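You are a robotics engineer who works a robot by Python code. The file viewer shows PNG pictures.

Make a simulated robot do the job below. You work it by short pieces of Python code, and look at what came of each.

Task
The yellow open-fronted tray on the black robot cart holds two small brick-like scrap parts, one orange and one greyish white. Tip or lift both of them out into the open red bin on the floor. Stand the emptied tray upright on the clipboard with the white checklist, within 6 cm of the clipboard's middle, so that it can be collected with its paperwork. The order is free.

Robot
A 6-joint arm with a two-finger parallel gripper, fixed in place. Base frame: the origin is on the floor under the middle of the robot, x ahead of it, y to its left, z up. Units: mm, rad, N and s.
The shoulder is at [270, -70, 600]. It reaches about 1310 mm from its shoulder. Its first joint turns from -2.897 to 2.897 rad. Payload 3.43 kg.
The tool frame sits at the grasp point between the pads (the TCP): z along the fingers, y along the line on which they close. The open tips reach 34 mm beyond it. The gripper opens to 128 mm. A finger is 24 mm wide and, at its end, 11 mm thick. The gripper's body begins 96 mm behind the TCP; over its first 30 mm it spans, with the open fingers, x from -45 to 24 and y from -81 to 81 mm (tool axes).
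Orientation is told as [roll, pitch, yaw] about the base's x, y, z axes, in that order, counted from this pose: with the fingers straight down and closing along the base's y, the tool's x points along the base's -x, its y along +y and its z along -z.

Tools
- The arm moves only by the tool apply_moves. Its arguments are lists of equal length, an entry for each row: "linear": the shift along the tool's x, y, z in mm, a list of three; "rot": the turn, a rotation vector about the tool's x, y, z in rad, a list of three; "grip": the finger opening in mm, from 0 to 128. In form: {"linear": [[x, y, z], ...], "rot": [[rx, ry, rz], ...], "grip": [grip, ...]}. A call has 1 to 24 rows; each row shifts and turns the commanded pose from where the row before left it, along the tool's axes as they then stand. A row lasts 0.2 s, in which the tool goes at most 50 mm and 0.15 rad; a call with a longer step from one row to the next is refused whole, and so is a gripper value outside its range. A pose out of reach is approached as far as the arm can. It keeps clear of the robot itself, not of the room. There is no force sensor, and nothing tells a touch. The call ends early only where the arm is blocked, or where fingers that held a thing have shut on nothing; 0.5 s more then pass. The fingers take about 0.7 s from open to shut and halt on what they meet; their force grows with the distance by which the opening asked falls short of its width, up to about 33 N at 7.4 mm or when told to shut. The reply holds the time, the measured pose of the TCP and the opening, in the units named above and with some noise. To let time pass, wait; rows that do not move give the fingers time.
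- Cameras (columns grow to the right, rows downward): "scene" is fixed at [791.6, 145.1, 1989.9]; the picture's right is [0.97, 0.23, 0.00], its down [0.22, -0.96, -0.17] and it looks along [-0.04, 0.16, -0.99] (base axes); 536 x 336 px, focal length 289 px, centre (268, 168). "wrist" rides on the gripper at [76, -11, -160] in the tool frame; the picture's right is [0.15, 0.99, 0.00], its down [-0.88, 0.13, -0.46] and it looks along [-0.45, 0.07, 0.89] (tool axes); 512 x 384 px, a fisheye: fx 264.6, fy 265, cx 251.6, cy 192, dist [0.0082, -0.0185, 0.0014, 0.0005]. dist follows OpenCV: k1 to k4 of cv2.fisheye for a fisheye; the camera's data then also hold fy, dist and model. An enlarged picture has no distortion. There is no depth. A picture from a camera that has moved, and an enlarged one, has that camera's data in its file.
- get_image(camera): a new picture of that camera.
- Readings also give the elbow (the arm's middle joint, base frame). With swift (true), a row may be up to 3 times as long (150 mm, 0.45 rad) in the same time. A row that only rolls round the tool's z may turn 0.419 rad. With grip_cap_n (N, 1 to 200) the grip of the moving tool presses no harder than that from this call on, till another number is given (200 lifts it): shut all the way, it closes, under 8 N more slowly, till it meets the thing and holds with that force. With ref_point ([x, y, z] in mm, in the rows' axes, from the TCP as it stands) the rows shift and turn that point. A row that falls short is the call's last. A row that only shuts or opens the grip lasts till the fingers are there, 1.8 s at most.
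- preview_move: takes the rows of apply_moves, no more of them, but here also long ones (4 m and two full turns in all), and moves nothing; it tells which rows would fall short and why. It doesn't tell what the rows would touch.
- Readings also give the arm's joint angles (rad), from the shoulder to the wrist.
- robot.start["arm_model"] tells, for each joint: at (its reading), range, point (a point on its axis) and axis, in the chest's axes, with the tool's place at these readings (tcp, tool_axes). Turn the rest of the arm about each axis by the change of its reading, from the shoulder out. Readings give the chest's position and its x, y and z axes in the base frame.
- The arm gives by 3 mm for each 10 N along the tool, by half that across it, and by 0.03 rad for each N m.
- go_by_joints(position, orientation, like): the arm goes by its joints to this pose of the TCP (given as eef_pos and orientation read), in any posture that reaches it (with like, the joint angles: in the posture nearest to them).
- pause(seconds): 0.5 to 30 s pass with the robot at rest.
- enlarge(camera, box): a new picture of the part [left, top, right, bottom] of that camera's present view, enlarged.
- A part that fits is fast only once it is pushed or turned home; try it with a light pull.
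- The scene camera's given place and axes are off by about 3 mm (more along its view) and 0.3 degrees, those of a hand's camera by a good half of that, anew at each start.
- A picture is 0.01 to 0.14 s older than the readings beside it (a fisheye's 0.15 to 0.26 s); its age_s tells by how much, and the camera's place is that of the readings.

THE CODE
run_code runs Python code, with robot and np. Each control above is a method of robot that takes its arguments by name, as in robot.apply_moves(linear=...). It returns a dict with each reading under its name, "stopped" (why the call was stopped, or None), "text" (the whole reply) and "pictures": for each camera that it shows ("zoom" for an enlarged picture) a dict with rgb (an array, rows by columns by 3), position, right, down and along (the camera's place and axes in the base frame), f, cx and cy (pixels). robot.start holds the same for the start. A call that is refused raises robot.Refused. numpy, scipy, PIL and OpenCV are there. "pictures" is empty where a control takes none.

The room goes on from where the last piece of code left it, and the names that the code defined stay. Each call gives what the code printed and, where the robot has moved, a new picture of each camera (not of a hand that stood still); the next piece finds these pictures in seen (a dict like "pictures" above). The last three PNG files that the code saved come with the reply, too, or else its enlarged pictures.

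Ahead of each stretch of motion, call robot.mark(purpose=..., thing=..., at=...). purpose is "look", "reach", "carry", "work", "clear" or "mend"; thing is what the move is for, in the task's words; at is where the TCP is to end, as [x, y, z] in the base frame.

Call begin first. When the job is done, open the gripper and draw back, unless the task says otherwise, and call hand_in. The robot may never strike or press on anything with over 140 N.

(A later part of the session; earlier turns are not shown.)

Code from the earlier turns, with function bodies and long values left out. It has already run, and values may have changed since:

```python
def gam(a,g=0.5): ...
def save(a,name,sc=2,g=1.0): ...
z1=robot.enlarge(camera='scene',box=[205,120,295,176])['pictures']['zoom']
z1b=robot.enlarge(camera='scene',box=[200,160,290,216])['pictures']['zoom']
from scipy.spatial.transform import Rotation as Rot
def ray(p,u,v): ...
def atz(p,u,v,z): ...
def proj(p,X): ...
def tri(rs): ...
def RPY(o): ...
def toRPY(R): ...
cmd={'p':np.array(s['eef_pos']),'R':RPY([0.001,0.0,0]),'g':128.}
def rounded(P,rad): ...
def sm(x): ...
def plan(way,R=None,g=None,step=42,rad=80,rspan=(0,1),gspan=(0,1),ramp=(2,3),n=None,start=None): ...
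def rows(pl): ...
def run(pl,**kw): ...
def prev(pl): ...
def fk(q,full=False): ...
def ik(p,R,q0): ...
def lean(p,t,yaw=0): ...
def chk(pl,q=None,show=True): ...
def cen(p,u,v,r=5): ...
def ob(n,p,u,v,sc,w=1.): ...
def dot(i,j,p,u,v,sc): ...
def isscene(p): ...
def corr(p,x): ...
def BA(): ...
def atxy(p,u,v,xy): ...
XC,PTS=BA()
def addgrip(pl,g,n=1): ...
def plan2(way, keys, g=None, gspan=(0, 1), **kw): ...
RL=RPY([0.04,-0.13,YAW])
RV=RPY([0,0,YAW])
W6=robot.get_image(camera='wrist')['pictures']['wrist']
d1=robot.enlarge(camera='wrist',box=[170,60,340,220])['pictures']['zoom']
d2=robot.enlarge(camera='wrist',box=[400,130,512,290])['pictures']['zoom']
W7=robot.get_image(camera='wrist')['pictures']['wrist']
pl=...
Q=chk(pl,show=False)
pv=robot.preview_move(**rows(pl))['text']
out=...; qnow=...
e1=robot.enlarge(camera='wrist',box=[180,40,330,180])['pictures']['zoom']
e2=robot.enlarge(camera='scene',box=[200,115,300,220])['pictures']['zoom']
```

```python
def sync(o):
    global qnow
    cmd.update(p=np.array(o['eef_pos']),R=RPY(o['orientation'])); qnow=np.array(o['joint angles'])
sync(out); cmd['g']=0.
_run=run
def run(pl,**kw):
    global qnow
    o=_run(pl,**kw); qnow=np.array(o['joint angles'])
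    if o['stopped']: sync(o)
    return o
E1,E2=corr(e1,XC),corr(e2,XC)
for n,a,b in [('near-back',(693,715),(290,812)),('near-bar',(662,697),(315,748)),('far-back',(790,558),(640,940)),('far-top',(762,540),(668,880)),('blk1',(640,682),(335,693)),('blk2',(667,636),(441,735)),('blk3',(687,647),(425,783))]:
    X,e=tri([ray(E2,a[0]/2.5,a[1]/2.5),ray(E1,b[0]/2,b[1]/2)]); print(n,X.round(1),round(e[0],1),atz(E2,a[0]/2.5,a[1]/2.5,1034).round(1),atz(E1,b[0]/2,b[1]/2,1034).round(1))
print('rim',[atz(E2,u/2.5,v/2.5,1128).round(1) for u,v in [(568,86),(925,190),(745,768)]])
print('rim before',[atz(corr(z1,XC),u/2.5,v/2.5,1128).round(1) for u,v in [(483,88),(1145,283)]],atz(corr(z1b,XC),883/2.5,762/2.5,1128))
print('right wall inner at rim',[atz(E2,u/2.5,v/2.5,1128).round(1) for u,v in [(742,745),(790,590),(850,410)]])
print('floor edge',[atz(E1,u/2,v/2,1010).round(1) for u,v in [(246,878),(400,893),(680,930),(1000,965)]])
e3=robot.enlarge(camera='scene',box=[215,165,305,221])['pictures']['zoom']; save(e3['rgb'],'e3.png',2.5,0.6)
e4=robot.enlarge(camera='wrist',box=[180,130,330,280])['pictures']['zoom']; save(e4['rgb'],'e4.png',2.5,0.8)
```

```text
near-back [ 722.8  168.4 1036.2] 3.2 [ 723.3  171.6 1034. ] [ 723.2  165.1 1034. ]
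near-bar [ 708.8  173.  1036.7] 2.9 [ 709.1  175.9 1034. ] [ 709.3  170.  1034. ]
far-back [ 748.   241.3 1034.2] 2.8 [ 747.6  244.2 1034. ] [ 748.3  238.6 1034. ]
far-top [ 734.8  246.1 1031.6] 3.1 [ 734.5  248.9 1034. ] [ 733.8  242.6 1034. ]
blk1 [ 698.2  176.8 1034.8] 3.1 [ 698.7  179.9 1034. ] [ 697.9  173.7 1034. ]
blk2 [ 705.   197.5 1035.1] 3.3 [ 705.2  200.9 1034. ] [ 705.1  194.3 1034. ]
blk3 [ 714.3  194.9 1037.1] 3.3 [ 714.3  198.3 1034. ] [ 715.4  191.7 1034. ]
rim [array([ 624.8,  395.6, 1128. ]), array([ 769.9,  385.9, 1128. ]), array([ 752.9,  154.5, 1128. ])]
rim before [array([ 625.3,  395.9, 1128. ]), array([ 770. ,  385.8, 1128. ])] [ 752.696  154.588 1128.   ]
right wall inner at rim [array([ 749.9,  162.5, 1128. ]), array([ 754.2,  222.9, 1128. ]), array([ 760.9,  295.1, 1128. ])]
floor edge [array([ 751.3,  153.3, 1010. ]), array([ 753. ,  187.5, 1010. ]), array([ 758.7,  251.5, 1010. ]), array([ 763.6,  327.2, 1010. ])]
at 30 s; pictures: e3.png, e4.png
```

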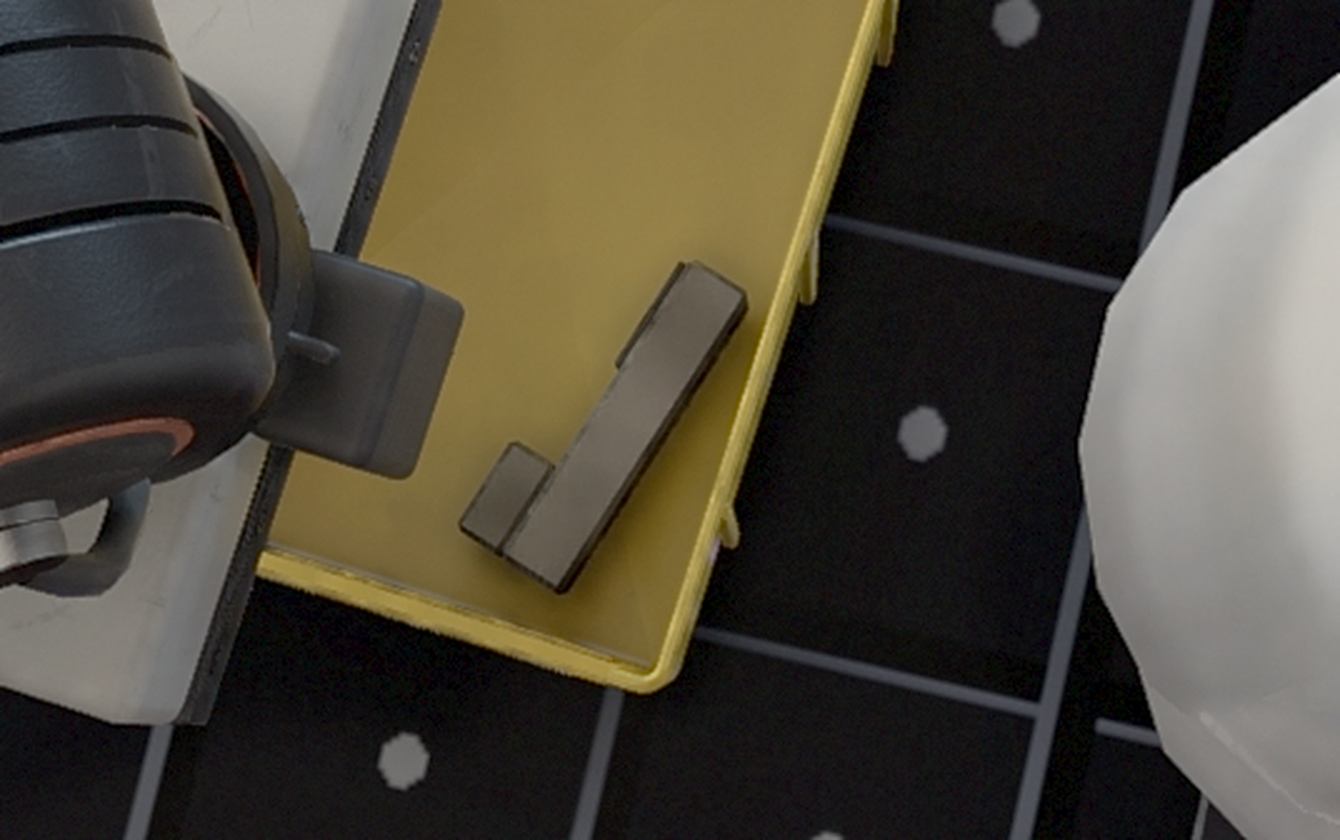

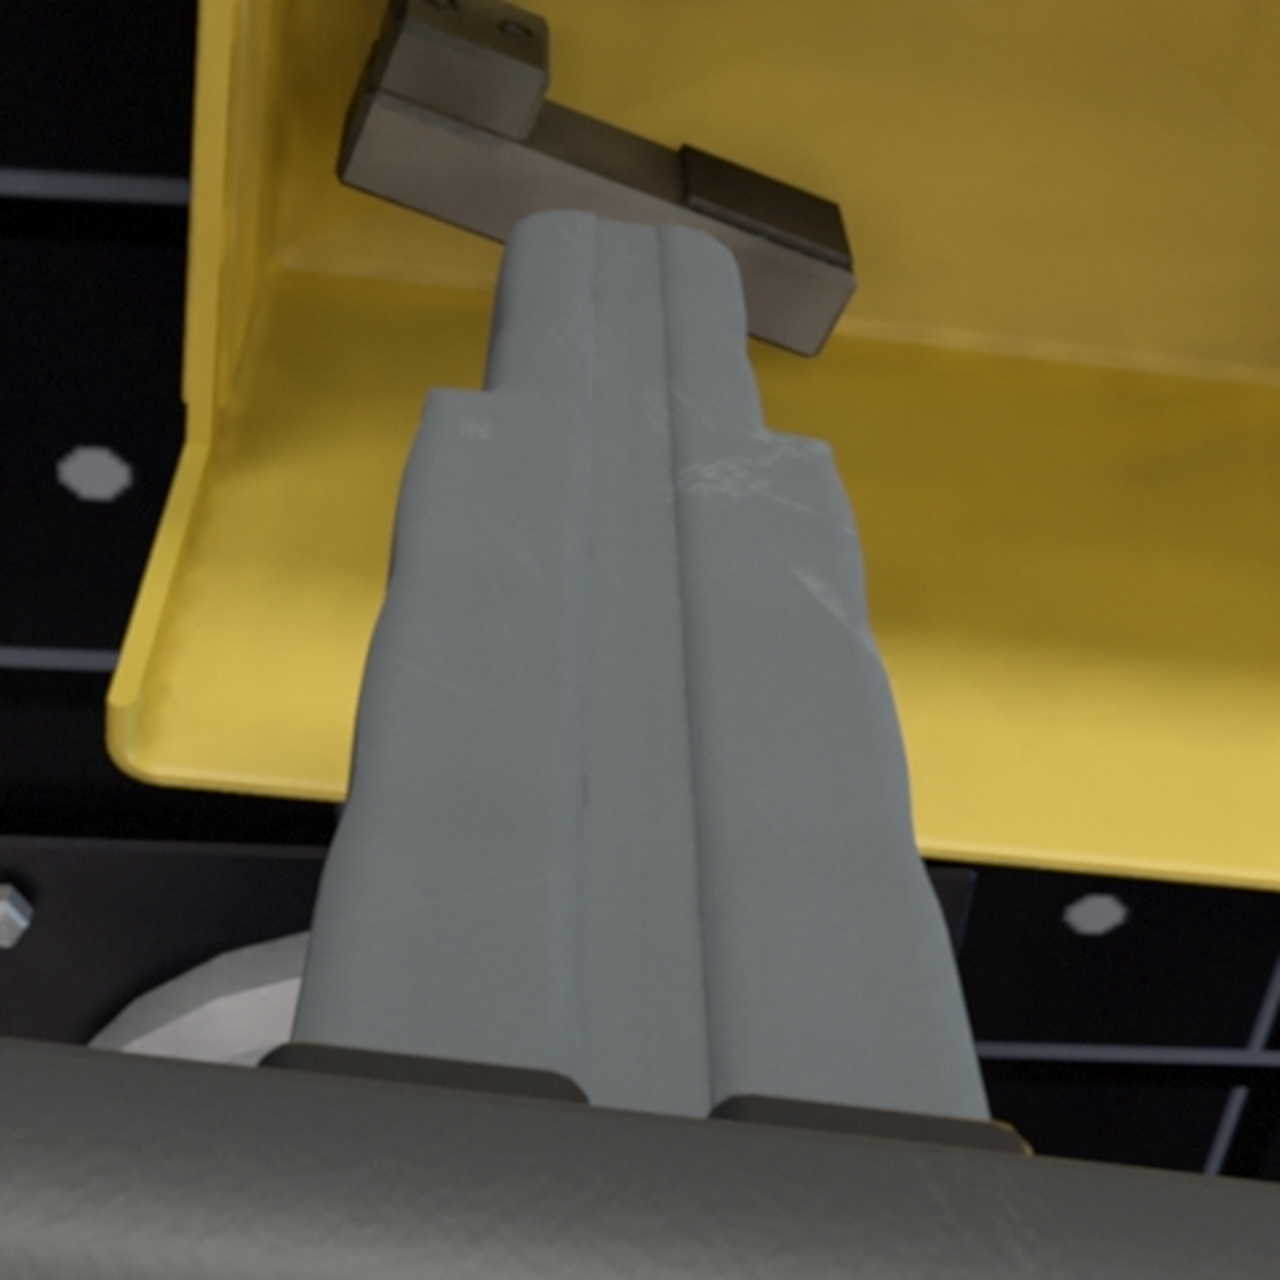

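```python
E4=corr(e4,XC); Rt=cmd['R']; pt=cmd['p']
def ontool(p,u,v,x=12):
    o,d=ray(p,u,v); o=Rt.T@(o-pt); d=Rt.T@d; return o+d*(x-o[0])/d[0]
for a in [(630,220),(505,240),(738,260),(483,390),(762,430),(426,392),(830,445),(388,590),(868,640),(352,760),(912,830),(293,1040),(988,1115)]: print(a,ontool(e4,a[0]/2.5,a[1]/2.5).round(1))
print('part e4',[atz(E4,u/2.5,v/2.5,1034).round(1) for u,v in [(340,180),(815,356),(855,285)]])
print('dot e4',atz(E4,94/2.5,473/2.5,1004),XC[12]+XC[15],XC[13]+XC[16])
print('dot e1',atz(E1,77/2,622/2,1004),XC[12],XC[13]+XC[16])
E3=corr(e3,XC)
print('part e3',[atz(E3,u/2.5,v/2.5,1034).round(1) for u,v in [(560,593),(746,298),(458,525),(514,441)]])
print('front wall top',tri([ray(E4,190/2.5,440/2.5),ray(E3,598/2.5,672/2.5)]))
print('front wall',[atz(E3,u/2.5,v/2.5,1075).round(1) for u,v in [(280,548),(560,632),(270,580),(560,668)]])
print('lip',[atz(E3,u/2.5,v/2.5,1128).round(1) for u,v in [(620,668),(650,672),(660,660),(700,510)]],[atz(E4,u/2.5,v/2.5,1128).round(1) for u,v in [(135,705),(108,700),(150,772),(340,790),(930,852)]])
```

```text
(630, 220) [12.  -0.1 26.4]
(505, 240) [ 12.  -11.3  16.3]
(738, 260) [12.   9.7 19.6]
(483, 390) [ 12.  -11.4 -16.8]
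(762, 430) [ 12.    9.5 -17.2]
(426, 392) [ 12.  -15.5 -18.5]
(830, 445) [ 12.   14.6 -18.2]
(388, 590) [ 12.  -15.5 -48.5]
(868, 640) [ 12.   14.3 -47. ]
(352, 760) [ 12.  -15.6 -67. ]
(912, 830) [ 12.   14.5 -67.1]
(293, 1040) [ 12.  -15.8 -89. ]
(988, 1115) [ 12.   15.2 -88.7]
part e4 [array([ 723.6,  165.1, 1034. ]), array([ 749. ,  238.4, 1034. ]), array([ 736.3,  242.9, 1034. ])]
dot e4 [ 797.241  119.097 1004.   ] 793.2844124806595 126.48151772476714
dot e1 [ 697.769  119.266 1004.   ] 694.9037284009962 126.48151772476714
part e3 [array([ 722.7,  170.6, 1034. ]), array([ 748.1,  244.1, 1034. ]), array([ 697. ,  180.1, 1034. ]), array([ 704.8,  201.1, 1034. ])]
front wall top (array([ 737.138,  152.696, 1086.19 ]), [2.540121428636475, 2.540121428636526])
front wall [array([ 665. ,  165.4, 1075. ]), array([ 727.3,  161.6, 1075. ]), array([ 664.5,  158.4, 1075. ]), array([ 729.1,  154.3, 1075. ])]
lip [array([ 744.1,  156.6, 1128. ]), array([ 750.1,  157.1, 1128. ]), array([ 751.5,  159.9, 1128. ]), array([ 752.5,  190.8, 1128. ])] [array([ 746.3,  149.5, 1128. ]), array([ 745.8,  146.5, 1128. ]), array([ 756.5,  150.7, 1128. ]), array([ 758.1,  173.1, 1128. ]), array([ 764.5,  245.2, 1128. ])]
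at 30 s; pictures: none, as the robot has not moved
```

```python
A=np.array([722.9,170.6,1034]); uu=np.array([0.3265,0.945,0]); nn=np.array([0.945,-0.3265,0])
RG2=Rot.from_rotvec(np.cross([0,0,-1],nn)*0.08).as_matrix()@RPY([0,0,1.238])
G2=A+16*uu-16.7*nn+[0,0,15.5]; H2=G2-RG2[:,2]*28
print(G2,H2,RG2[:,2])
pl=plan([G2-RG2[:,2]*80,H2],R=RG2,g=38,rad=35,step=20,rspan=(-0.12,0.68),gspan=(0,0.3),ramp=(1,2))
Q=chk(pl)
pv=robot.preview_move(**rows(pl))['text']; print(pv)
if 'every row' in pv:
    robot.mark(purpose='mend',thing='greyish white scrap part',at=G2.round(0).tolist())
    out=run(pl)
    f1=robot.enlarge(camera='wrist',box=[180,80,330,230])['pictures']['zoom']; save(f1['rgb'],'f1.png',2.5,0.7)
    f2=robot.enlarge(camera='scene',box=[215,165,305,221])['pictures']['zoom']; save(f2['rgb'],'f2.png',2.5,0.6)
```

```text
[ 712.342  191.173 1049.5  ] [ 710.228  191.903 1077.41 ] [ 0.076 -0.026 -0.997]
[ 685.  201. 1169.] [-0.6  -0.01  0.    1.14 -0.05  1.88  0.58] err 0.0 elbow [ 304.  -46. 1172.] wrist [ 654.  193. 1418.]
[ 686.  200. 1167.] [-0.6  -0.    0.    1.15 -0.04  1.88  0.54] err 0.0 elbow [ 304.  -46. 1172.] wrist [ 655.  192. 1416.]
[ 689.  199. 1162.] [-0.59 -0.    0.    1.16 -0.04  1.88  0.44] err 0.0 elbow [ 305.  -46. 1172.] wrist [ 660.  192. 1411.]
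[ 691.  198. 1157.] [-0.59 -0.    0.    1.17 -0.04  1.87  0.32] err 0.0 elbow [ 306.  -46. 1172.] wrist [ 664.  192. 1406.]
[ 694.  198. 1152.] [-0.58  0.    0.    1.17 -0.04  1.87  0.18] err 0.0 elbow [ 307.  -45. 1172.] wrist [ 668.  192. 1402.]
[ 696.  197. 1147.] [-0.58  0.    0.    1.18 -0.04  1.87  0.04] err 0.0 elbow [ 308.  -45. 1172.] wrist [ 672.  193. 1397.]
[ 698.  196. 1142.] [-0.58  0.    0.    1.19 -0.04  1.87 -0.1 ] err 0.0 elbow [ 309.  -44. 1172.] wrist [ 676.  194. 1392.]
[ 700.  195. 1137.] [-0.57  0.01  0.    1.2  -0.05  1.86 -0.24] err 0.0 elbow [ 310.  -44. 1172.] wrist [ 679.  195. 1387.]
[ 702.  195. 1132.] [-0.57  0.01  0.    1.21 -0.05  1.86 -0.37] err 0.0 elbow [ 310.  -43. 1172.] wrist [ 682.  197. 1382.]
[ 703.  194. 1126.] [-0.57  0.01  0.    1.22 -0.06  1.85 -0.49] err 0.0 elbow [ 310.  -43. 1172.] wrist [ 684.  198. 1377.]
[ 705.  194. 1121.] [-0.57  0.01  0.    1.24 -0.06  1.84 -0.58] err 0.0 elbow [ 310.  -44. 1172.] wrist [ 686.  199. 1371.]
[ 706.  193. 1116.] [-0.57  0.    0.    1.25 -0.06  1.84 -0.65] err 0.0 elbow [ 309.  -44. 1172.] wrist [ 687.  199. 1366.]
[ 707.  193. 1110.] [-0.57  0.    0.    1.26 -0.06  1.82 -0.68] err 0.0 elbow [ 308.  -45. 1172.] wrist [ 688.  200. 1361.]
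[ 708.  193. 1105.] [-0.57 -0.    0.    1.28 -0.06  1.81 -0.68] err 0.0 elbow [ 307.  -46. 1172.] wrist [ 689.  199. 1355.]
[ 708.  193. 1099.] [-0.57 -0.    0.    1.3  -0.06  1.8  -0.68] err 0.0 elbow [ 305.  -47. 1172.] wrist [ 690.  199. 1350.]
[ 709.  192. 1094.] [-0.57 -0.01  0.    1.31 -0.06  1.79 -0.68] err 0.0 elbow [ 304.  -48. 1172.] wrist [ 690.  199. 1344.]
[ 709.  192. 1088.] [-0.57 -0.01  0.    1.33 -0.06  1.78 -0.68] err 0.0 elbow [ 302.  -49. 1172.] wrist [ 690.  199. 1339.]
[ 710.  192. 1083.] [-0.57 -0.01  0.    1.34 -0.06  1.76 -0.68] err 0.0 elbow [ 301.  -50. 1172.] wrist [ 691.  199. 1333.]
[ 710.  192. 1079.] [-0.57 -0.02  0.    1.35 -0.06  1.75 -0.68] err 0.0 elbow [ 300.  -50. 1173.] wrist [ 691.  199. 1329.]
[ 710.  192. 1077.] [-0.57 -0.02  0.    1.36 -0.06  1.75 -0.68] err 0.0 elbow [ 299.  -51. 1173.] wrist [ 691.  198. 1328.]
every row is in reach
clock: 33.9
eef_pos: [709.7, 189.4, 1078.5]
orientation: [-0.082, -0.008, 1.153]
width: 38.1
joint angles: [-0.567, -0.023, 0.0, 1.358, -0.066, 1.752, -0.599]
elbow: [296.8, -52.7, 1173.7]
joints allow a turn about the tool's z of: [3.491, -2.269]
chest position: [272.2, 1.1, 598.8]
chest axes: [[1.0, 0.0, -0.0015], [0.0, 1.0, 0.0001], [0.0015, -0.0001, 1.0]]
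cmd [ 710.228  191.903 1077.41 ] [-0.08  -0.     1.238] rows 19
at 34 s; pictures: scene, wrist, f1.png, f2.png
```

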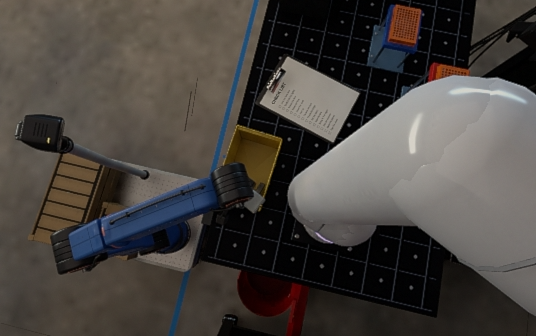

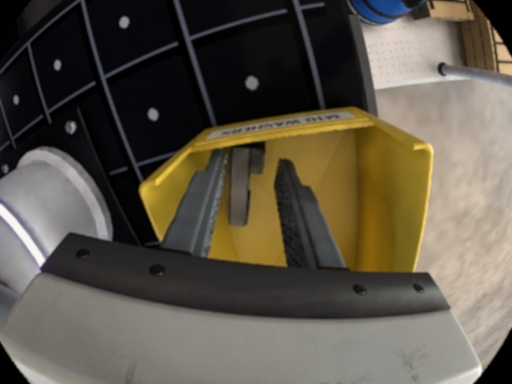

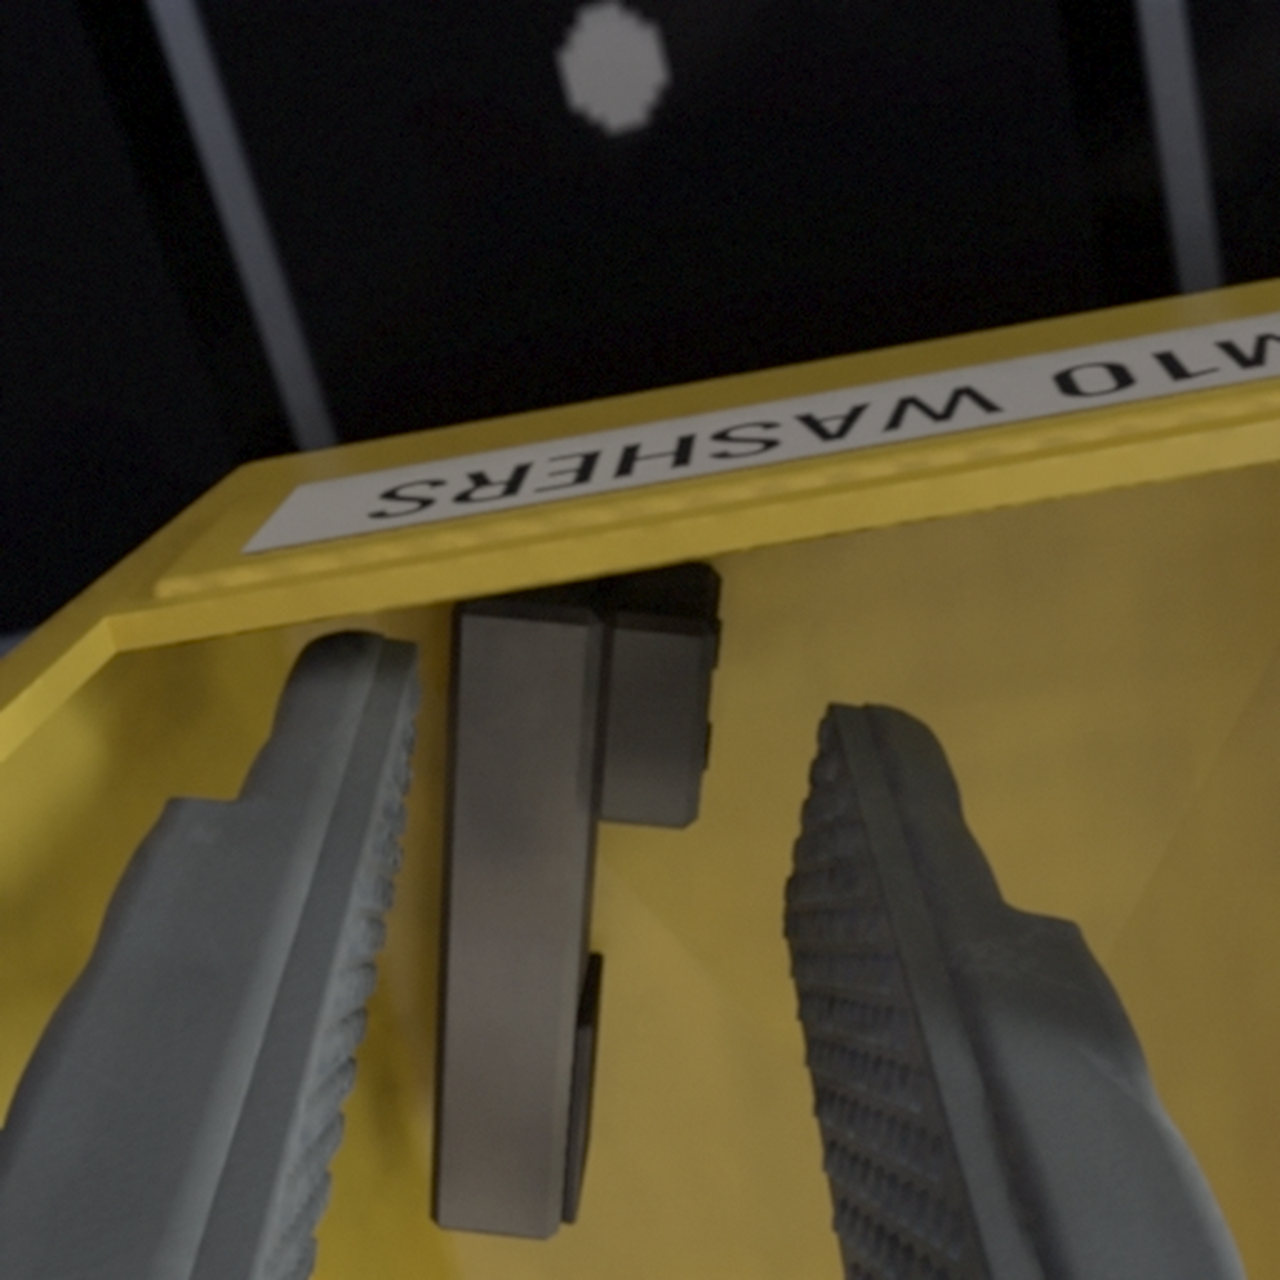

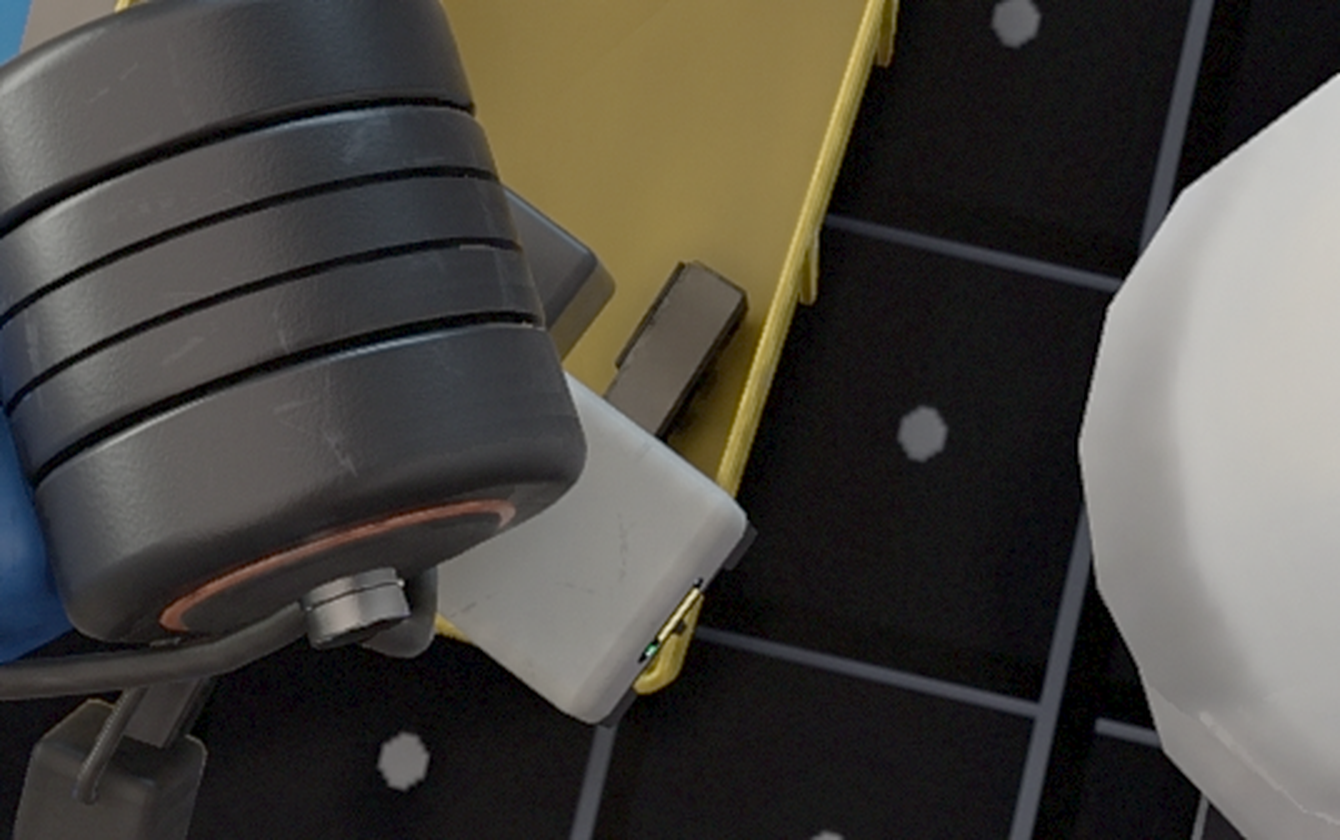

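```python
sync(out)
F1=corr(f1,XC)
Pp=[atz(F1,u/2.5,v/2.5,1034) for u,v in [(455,608),(433,1222),(714,630),(696,824)]]
print([p.round(1) for p in Pp]); print('dot',atz(F1,614/2.5,68/2.5,1004))
print('in tool',[(cmd['R'].T@(p-cmd['p'])).round(1) for p in Pp])
Rt=cmd['R']; pt=cmd['p']
print('tips',[ontool(F1,u/2.5,v/2.5).round(1) for u,v in [(418,643),(830,705)]])
print('in goal tool',[(RG2.T@(p-G2)).round(1) for p in Pp])
```

```text
[array([ 725.1,  171.8, 1034. ]), array([ 750.2,  243.3, 1034. ]), array([ 699.9,  180.4, 1034. ]), array([ 706.9,  200.7, 1034. ])]
dot [ 698.747  127.954 1004.   ]
in tool [array([ 10.2, -17.5,  46. ]), array([-65.4, -11.4,  46.1]), array([12.6,  8.9, 43.8]), array([-8.9, 10.7, 43.8])]
tips [array([ 12. , -20. ,  28.1]), array([12. , 19.6, 27.5])]
in goal tool [array([ 14.2, -17.1,  16.9]), array([-61.7, -17.4,  16.9]), array([14.3,  9.5, 14.8]), array([-7.3,  9.4, 14.8])]
at 34 s; pictures: none, as the robot has not moved
```

```python
G2b=G2+1.6*nn+[0,0,-1]
robot.mark(purpose='mend',thing='greyish white scrap part',at=G2b.round(0).tolist())
pl=plan([G2b-RG2[:,2]*20,G2b],R=RG2,rad=4,step=10,rspan=(0,0.45),ramp=(1,1)); print(pl[0])
out=run(addgrip(pl,0))
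f3=robot.enlarge(camera='wrist',box=[180,80,330,230])['pictures']['zoom']; save(f3['rgb'],'f3.png',2,0.7)
```

```text
[[ 709.7    189.4   1078.5  ]
 [ 710.655  190.04  1074.864]
 [ 712.309  191.033 1067.496]
 [ 712.991  190.949 1059.904]
 [ 713.567  190.75  1052.301]
 [ 713.854  190.65  1048.5  ]]
clock: 35.9
eef_pos: [714.1, 190.5, 1048.1]
orientation: [-0.077, -0.005, 1.245]
width: 27.4
joint angles: [-0.562, -0.031, 0.0, 1.433, -0.058, 1.686, -0.689]
elbow: [291.7, -57.1, 1175.1]
joints allow a turn about the tool's z of: [3.665, -2.269]
chest position: [272.2, 1.1, 598.8]
chest axes: [[1.0, 0.0, -0.0014], [0.0, 1.0, 0.0002], [0.0014, -0.0002, 1.0]]
cmd [ 713.854  190.65  1048.5  ] [-0.08  -0.     1.238] rows 6
at 36 s; pictures: scene, wrist, f3.png
```

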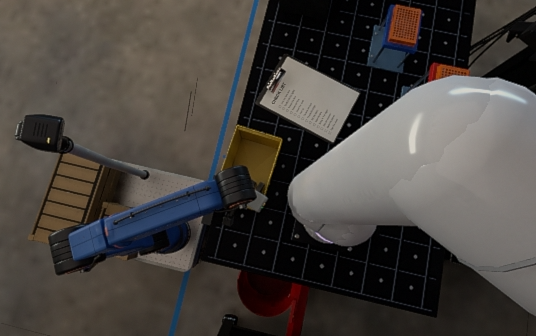

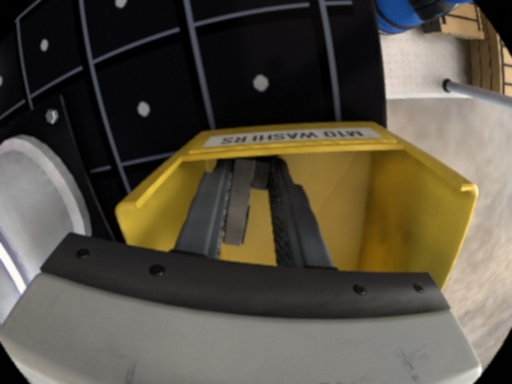

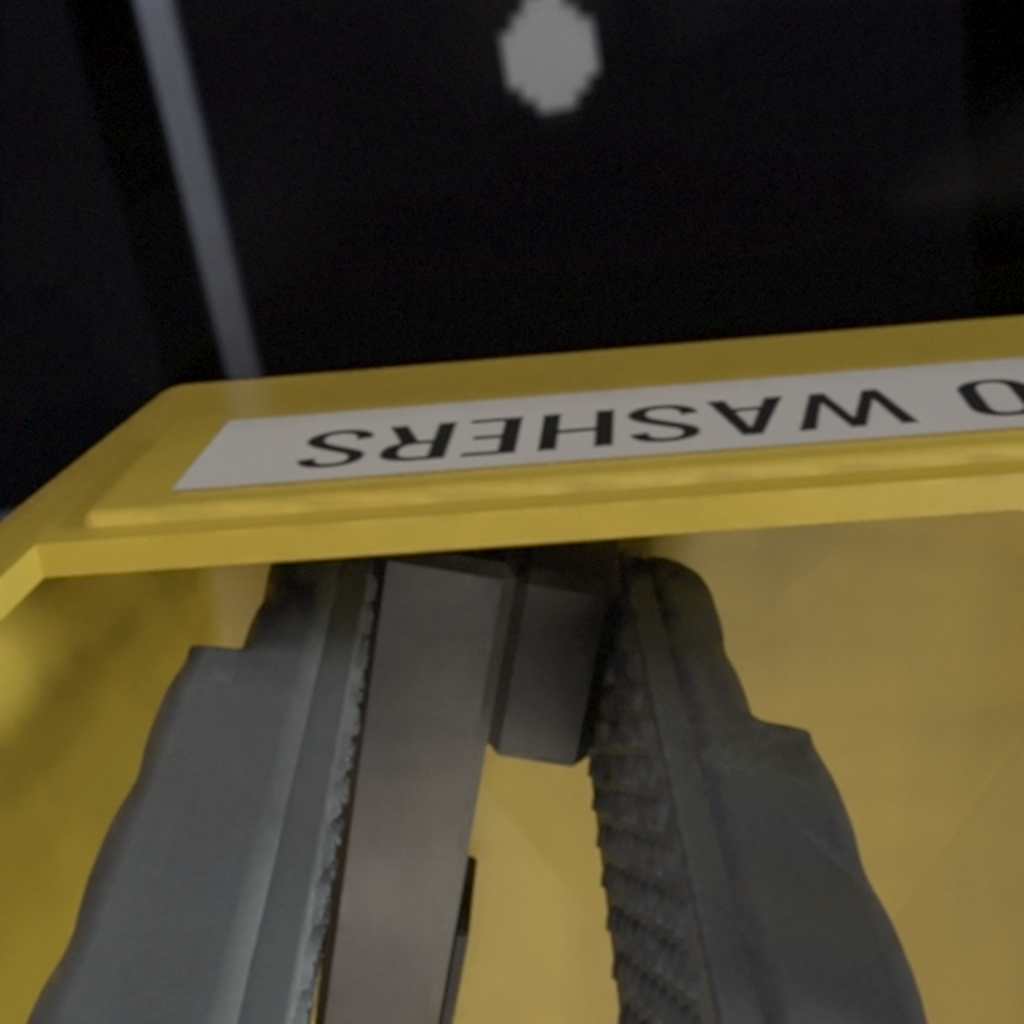

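```python
robot.mark(purpose='carry',thing='greyish white scrap part',at=[832,-195,390])
RL2=Rot.from_rotvec([0.03,-0.13,0]).as_matrix()@RPY([0,0,1.238])
pl=plan([(697,196,1165)],R=RL2,step=28,ramp=(2,2)); Q=chk(pl,show=False); print(Q[:,5].max())
out=run(pl)
f4=robot.enlarge(camera='wrist',box=[180,100,330,250])['pictures']['zoom']; save(f4['rgb'],'f4.png',2,0.7)
```

```text
1.870214071902912
clock: 37.9
eef_pos: [698.2, 196.5, 1163.8]
orientation: [-0.106, -0.073, 1.246]
width: 27.3
joint angles: [-0.579, 0.002, 0.0, 1.143, -0.044, 1.874, -0.677]
elbow: [307.8, -43.5, 1174.1]
joints allow a turn about the tool's z of: [3.665, -2.269]
chest position: [272.2, 1.1, 598.8]
chest axes: [[1.0, 0.0, -0.0014], [0.0, 1.0, 0.0001], [0.0014, -0.0001, 1.0]]
cmd [ 697.  196. 1165.] [-0.113 -0.071  1.242] rows 7
at 38 s; pictures: scene, wrist, f4.png
```

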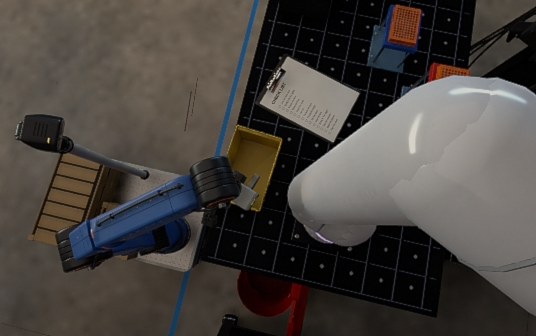

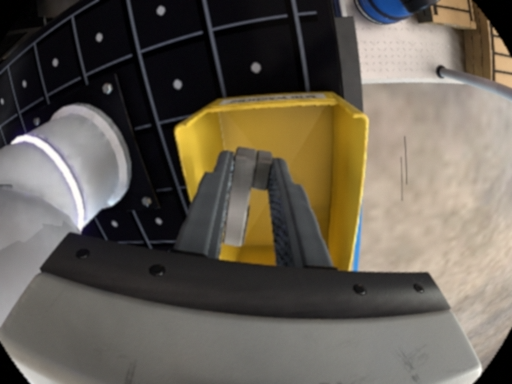

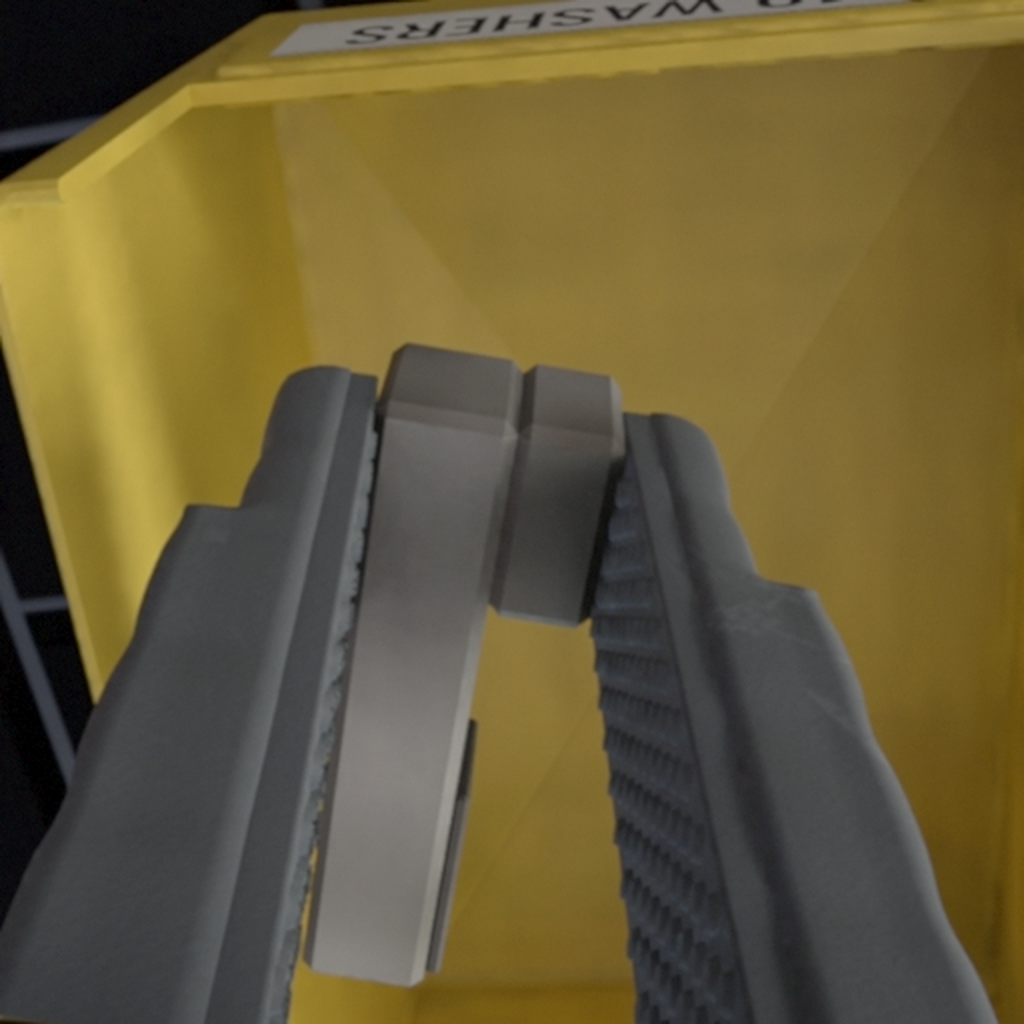

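```python
RV2=RPY([0,0,1.238])
pl=plan2([(690,70,1172),(815,-190,1140),(830,-190,800)],[(0.3,RL2),(0.75,RV2)],rad=[100,110],step=42,ramp=(3,2))
Q=chk(pl,show=False); print(Q[:,5].max(),len(Q))
pv=robot.preview_move(**rows(pl))['text']; print(pv)
if 'every row' in pv:
    robot.mark(purpose='carry',thing='greyish white scrap part',at=[832,-192,390])
    out=run(pl)
    if not out['stopped'] and out['width']>18:
        out=run(plan([(832,-192,390)],step=45))
        if not out['stopped'] and out['width']>18:
            robot.mark(purpose='clear',thing='greyish white scrap part',at=[832,-192,390])
            out=robot.apply_moves(linear=[[0,0,0]],rot=[[0,0,0]],grip=[54]); cmd['g']=54.; print(out['text'])
g1=robot.enlarge(camera='wrist',box=[170,30,340,190])['pictures']['zoom']; save(g1['rgb'],'g1.png',2,0.5)
g2=robot.enlarge(camera='scene',box=[200,115,300,220])['pictures']['zoom']; save(g2['rgb'],'g2.png',2.5,0.6)
g3=robot.enlarge(camera='scene',box=[245,50,370,148])['pictures']['zoom']; save(g3['rgb'],'g3.png',2.5,0.6)
```

```text
1.8754965516969384 21
every row is in reach
clock: 42.9
eef_pos: [831.3, -186.1, 797.3]
orientation: [0.004, 0.0, 1.242]
width: 27.3
joint angles: [0.206, 0.089, 0.0, 1.812, 0.0, 1.241, -1.447]
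elbow: [363.9, -86.6, 1165.6]
joints allow a turn about the tool's z of: [4.363, -1.571]
chest position: [270.2, -0.7, 599.0]
chest axes: [[1.0, 0.0, -0.0016], [0.0, 1.0, 0.0009], [0.0016, -0.0009, 1.0]]
cmd [ 830. -190.  800.] [0.    0.    1.238] rows 20
clock: 45.7
eef_pos: [832.3, -188.6, 387.8]
orientation: [0.004, 0.0, 1.242]
width: 27.3
joint angles: [0.208, 0.539, 0.0, 2.18, 0.0, 0.422, -1.45]
elbow: [598.1, -140.6, 1065.7]
joints allow a turn about the tool's z of: [4.363, -1.571]
chest position: [270.4, -0.8, 599.0]
chest axes: [[1.0, 0.0, -0.002], [0.0, 1.0, 0.0011], [0.002, -0.0011, 1.0]]
cmd [ 832. -192.  390.] [0.    0.    1.238] rows 12
clock: 46.5
eef_pos: [831.5, -187.7, 388.4]
orientation: [0.002, -0.002, 1.242]
width: 54.2
joint angles: [0.206, 0.539, 0.0, 2.18, 0.002, 0.424, -1.45]
elbow: [596.1, -139.8, 1068.0]
joints allow a turn about the tool's z of: [4.363, -1.571]
chest position: [270.4, -0.8, 599.0]
chest axes: [[1.0, 0.0, -0.0019], [0.0, 1.0, 0.0011], [0.0019, -0.0011, 1.0]]
at 47 s; pictures: scene, wrist, g1.png, g2.png, g3.png
```

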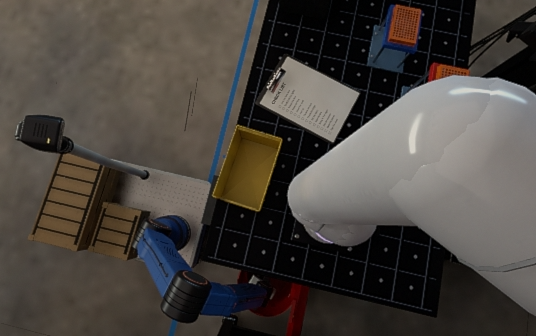

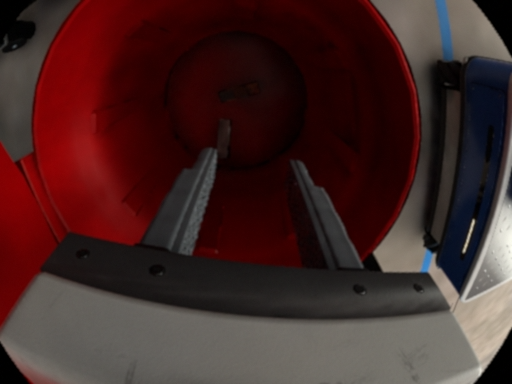

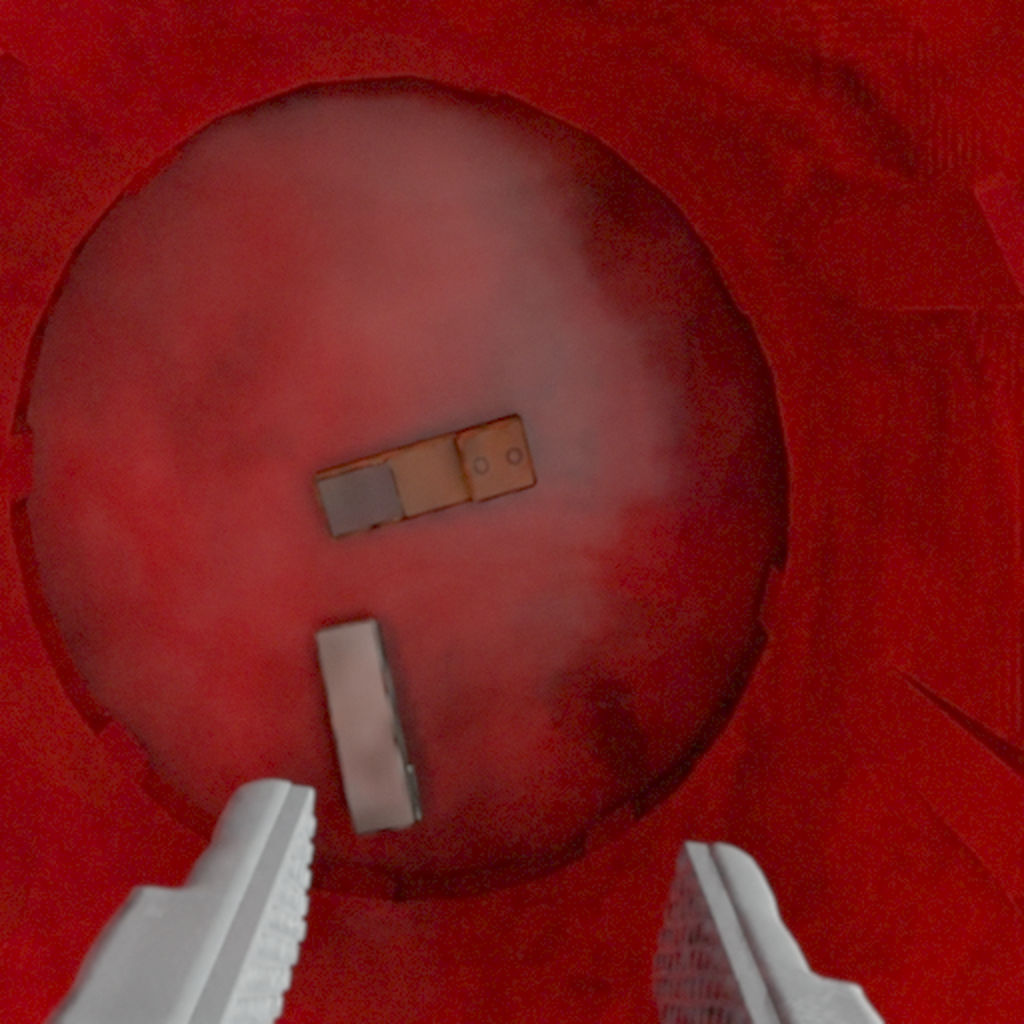

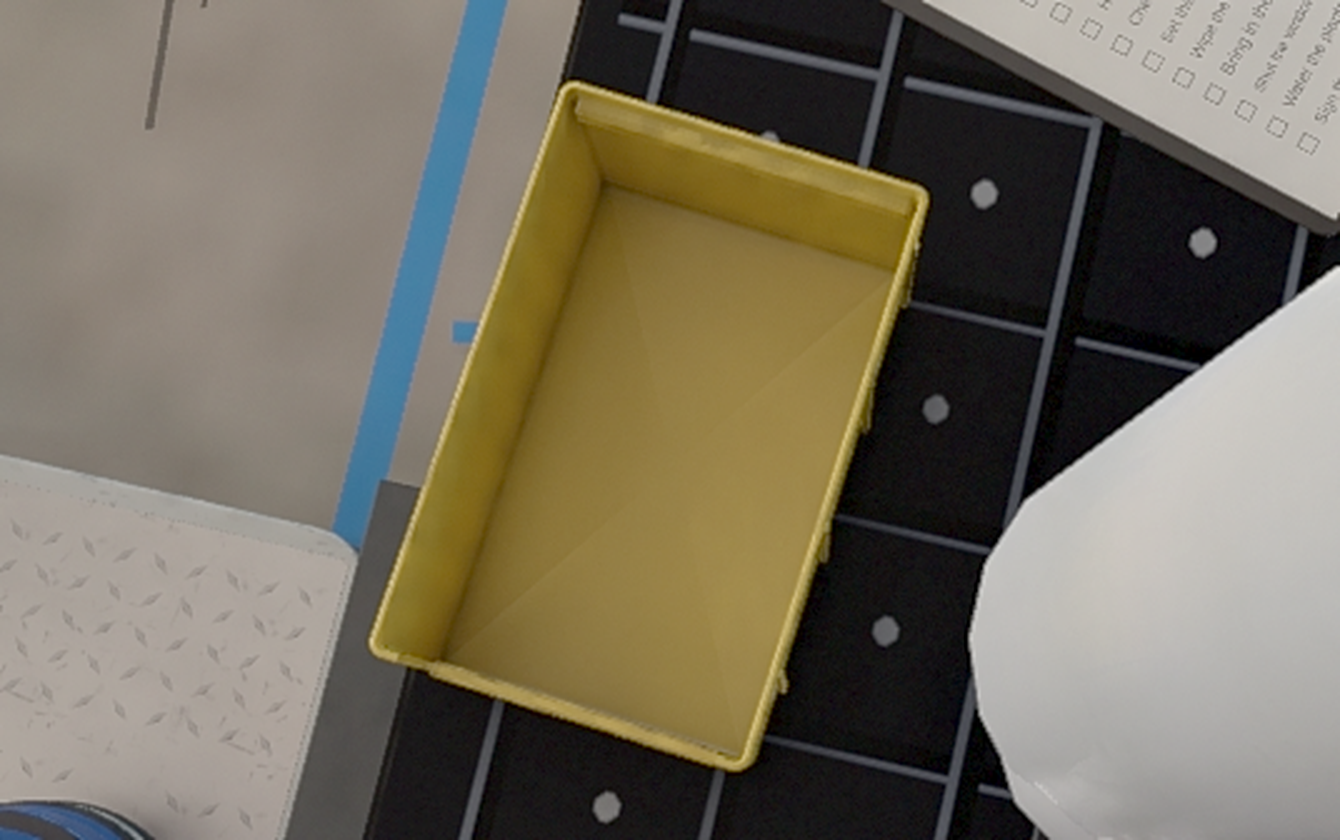

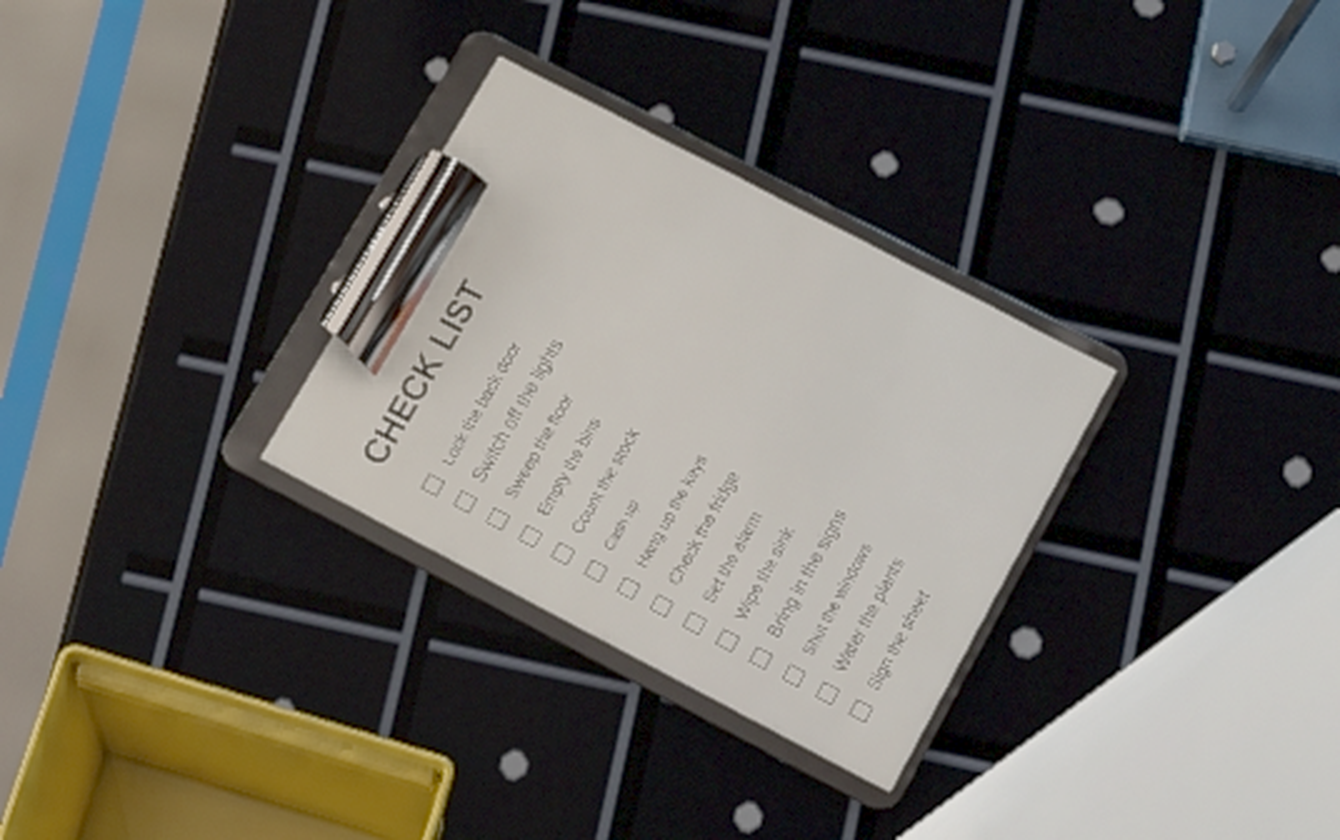

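```python
ob('pap_sw',d2,317,257,2.5); ob('pap_nw',d2,1063,567,2.5)
G2c,G3c=corr(g2,XC),corr(g3,XC)
print('paper',tri([ray(G3c,260/2.5,459/2.5),ray(corr(d2,XC),317/2.5,257/2.5)]),tri([ray(G3c,499/2.5,56/2.5),ray(corr(d2,XC),1063/2.5,567/2.5)]))
CB=np.array([atz(G3c,u/2.5,v/2.5,1009) for u,v in [(474,24),(1134,357),(886,816),(214,460)]]); CBc=CB.mean(0)
TR=np.array([atz(G2c,u/2.5,v/2.5,1128) for u,v in [(564,78),(933,187),(749,776),(366,654)]]); TRc=TR.mean(0)
def ang(v): return np.arctan2(v[1],v[0])
cy_=ang(CB[1]-CB[0]+CB[2]-CB[3]); ty_=ang(TR[0]-TR[3]+TR[1]-TR[2])-np.pi/2
print(CB,CBc,cy_,np.linalg.norm(CB[1]-CB[0]),np.linalg.norm(CB[0]-CB[3]))
print(TR,TRc,ty_,np.linalg.norm(TR[1]-TR[0]),np.linalg.norm(TR[0]-TR[3]))
wd=np.array([-np.sin(ty_),np.cos(ty_),0]); wn=np.array([np.cos(ty_),np.sin(ty_),0])
LEAN=0.62
RT=Rot.from_rotvec(np.cross([0,0,-1],wd)*LEAN).as_matrix()@RPY([0,0,np.pi/2+ty_])
rimx=TR[3]+1.8*wn; rimx=rimx+wd*(279.5-rimx[1])/wd[1]
GT=rimx+RT[:,2]*12; print('grasp',GT,RT)
dR=Rot.from_rotvec([0,0,cy_-ty_]).as_matrix()
PL=np.r_[CBc[:2],1128+5]+dR@(GT-TRc); RP=dR@RT; print('place',PL)
q=np.array([-0.5,0,0,1.2,0.3,1.6,-1.])
for n,p,R in [('pre',GT-RT[:,2]*70,RT),('grasp',GT,RT),('lift',GT+[0,0,40],RT),('over',PL+[0,0,35],RP),('place',PL,RP),('back',PL-RP[:,2]*80,RP)]:
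    q,e=ik(p,R,q); pts=fk(q,True)[2]; print(n,q.round(2),round(e,1),pts[3].round(),pts[5].round())
RM=Rot.from_rotvec([0.2,-0.1,0]).as_matrix()@RPY([0,0,1.35])
plA=plan2([(820,-192,1130),(705,-10,1175)],[(0.66,RV2),(1,RM)],rad=[130],step=49,ramp=(2,2),g=40,gspan=(0.85,1))
stA=dict(p=plA[0][-1],R=RM,g=40)
PRE=GT-RT[:,2]*48
plB=plan2([(612,140,1190),GT-RT[:,2]*85,PRE],[(0.8,RT)],rad=[60,25],step=44,ramp=(2,3),start=stA)
QA=chk(plA,show=False); print(QA[:,5].max(),len(QA)); QB=chk(plB,q=QA[-1])
```

```text
paper (array([ 661.788,  527.665, 1009.726]), [0.5948939092912737, 0.5948939092914135]) (array([ 720.287,  729.637, 1008.575]), [0.682706042021624, 0.682706042021666])
[[ 705.936  742.042 1009.   ]
 [1010.581  654.812 1009.   ]
 [ 946.428  435.794 1009.   ]
 [ 642.46   523.589 1009.   ]] [ 826.351  589.059 1009.   ] -0.2800230238929045 316.8866523568996 227.4883484357906
[[ 622.466  398.413 1128.   ]
 [ 772.652  387.796 1128.   ]
 [ 755.055  152.021 1128.   ]
 [ 604.541  163.671 1128.   ]] [ 688.678  275.476 1128.   ] -0.07535477259327727 150.56138244973056 235.42568595717682
grasp [ 615.616  286.453 1118.233] [[-0.061 -0.997  0.044]
 [-0.812  0.075  0.579]
 [-0.581  0.    -0.814]]
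place [ 757.044  614.657 1123.233]
pre [-0.47 -0.2   0.    1.42  0.52  1.57 -0.93] 0.0 [ 208. -101. 1170.] [ 602.  100. 1379.]
grasp [-0.56 -0.2   0.    1.54  0.49  1.42 -0.92] 0.0 [ 211. -107. 1170.] [ 605.  141. 1323.]
lift [-0.56 -0.17  0.    1.43  0.49  1.49 -0.88] 0.0 [ 223.  -99. 1171.] [ 605.  141. 1363.]
over [-0.88  0.47  0.    0.61  0.23  1.49 -0.36] 0.0 [ 458.  160. 1091.] [ 717.  475. 1363.]
place [-0.88  0.41  0.    0.79  0.24  1.37 -0.39] 0.0 [ 439.  137. 1108.] [ 717.  475. 1328.]
back [-0.85  0.4   0.    0.65  0.25  1.52 -0.37] 0.0 [ 441.  128. 1110.] [ 704.  430. 1393.]
1.9104704764842066 22
[ 705.  -10. 1175.] [-0.02 -0.1   0.    1.24  0.21  1.89 -1.25] err 0.0 elbow [ 257.  -70. 1174.] wrist [ 680.  -60. 1420.]
[ 698.    1. 1176.] [-0.04 -0.11  0.    1.25  0.23  1.89 -1.23] err 0.0 elbow [ 251.  -71. 1173.] wrist [ 673.  -54. 1420.]
[ 684.   24. 1178.] [-0.07 -0.13  0.    1.27  0.28  1.88 -1.2 ] err 0.0 elbow [ 238.  -72. 1173.] wrist [ 660.  -42. 1419.]
[ 662.   59. 1182.] [-0.12 -0.16  0.    1.3   0.34  1.85 -1.16] err 0.0 elbow [ 220.  -76. 1172.] wrist [ 640.  -25. 1417.]
[ 641.   93. 1185.] [-0.18 -0.19  0.    1.33  0.4   1.82 -1.11] err 0.0 elbow [ 204.  -82. 1170.] wrist [ 621.   -7. 1415.]
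[ 623.  130. 1188.] [-0.24 -0.22  0.    1.36  0.46  1.77 -1.06] err 0.0 elbow [ 193.  -89. 1168.] wrist [ 606.   14. 1410.]
[ 613.  169. 1189.] [-0.32 -0.22  0.    1.38  0.5   1.71 -1.01] err 0.0 elbow [ 191.  -96. 1168.] wrist [ 599.   38. 1403.]
[ 612.  210. 1188.] [-0.38 -0.21  0.    1.4   0.55  1.64 -0.98] err 0.0 elbow [ 197.  -99. 1168.] wrist [ 601.   64. 1392.]
[ 612.  239. 1180.] [-0.46 -0.2   0.    1.41  0.52  1.58 -0.94] err 0.0 elbow [ 206. -101. 1169.] wrist [ 601.   93. 1384.]
[ 613.  253. 1166.] [-0.49 -0.2   0.    1.44  0.51  1.54 -0.93] err 0.0 elbow [ 208. -103. 1169.] wrist [ 602.  107. 1370.]
[ 614.  259. 1157.] [-0.5  -0.2   0.    1.46  0.51  1.52 -0.92] err 0.0 elbow [ 208. -104. 1169.] wrist [ 603.  113. 1362.]
at 47 s; pictures: none, as the robot has not moved
```

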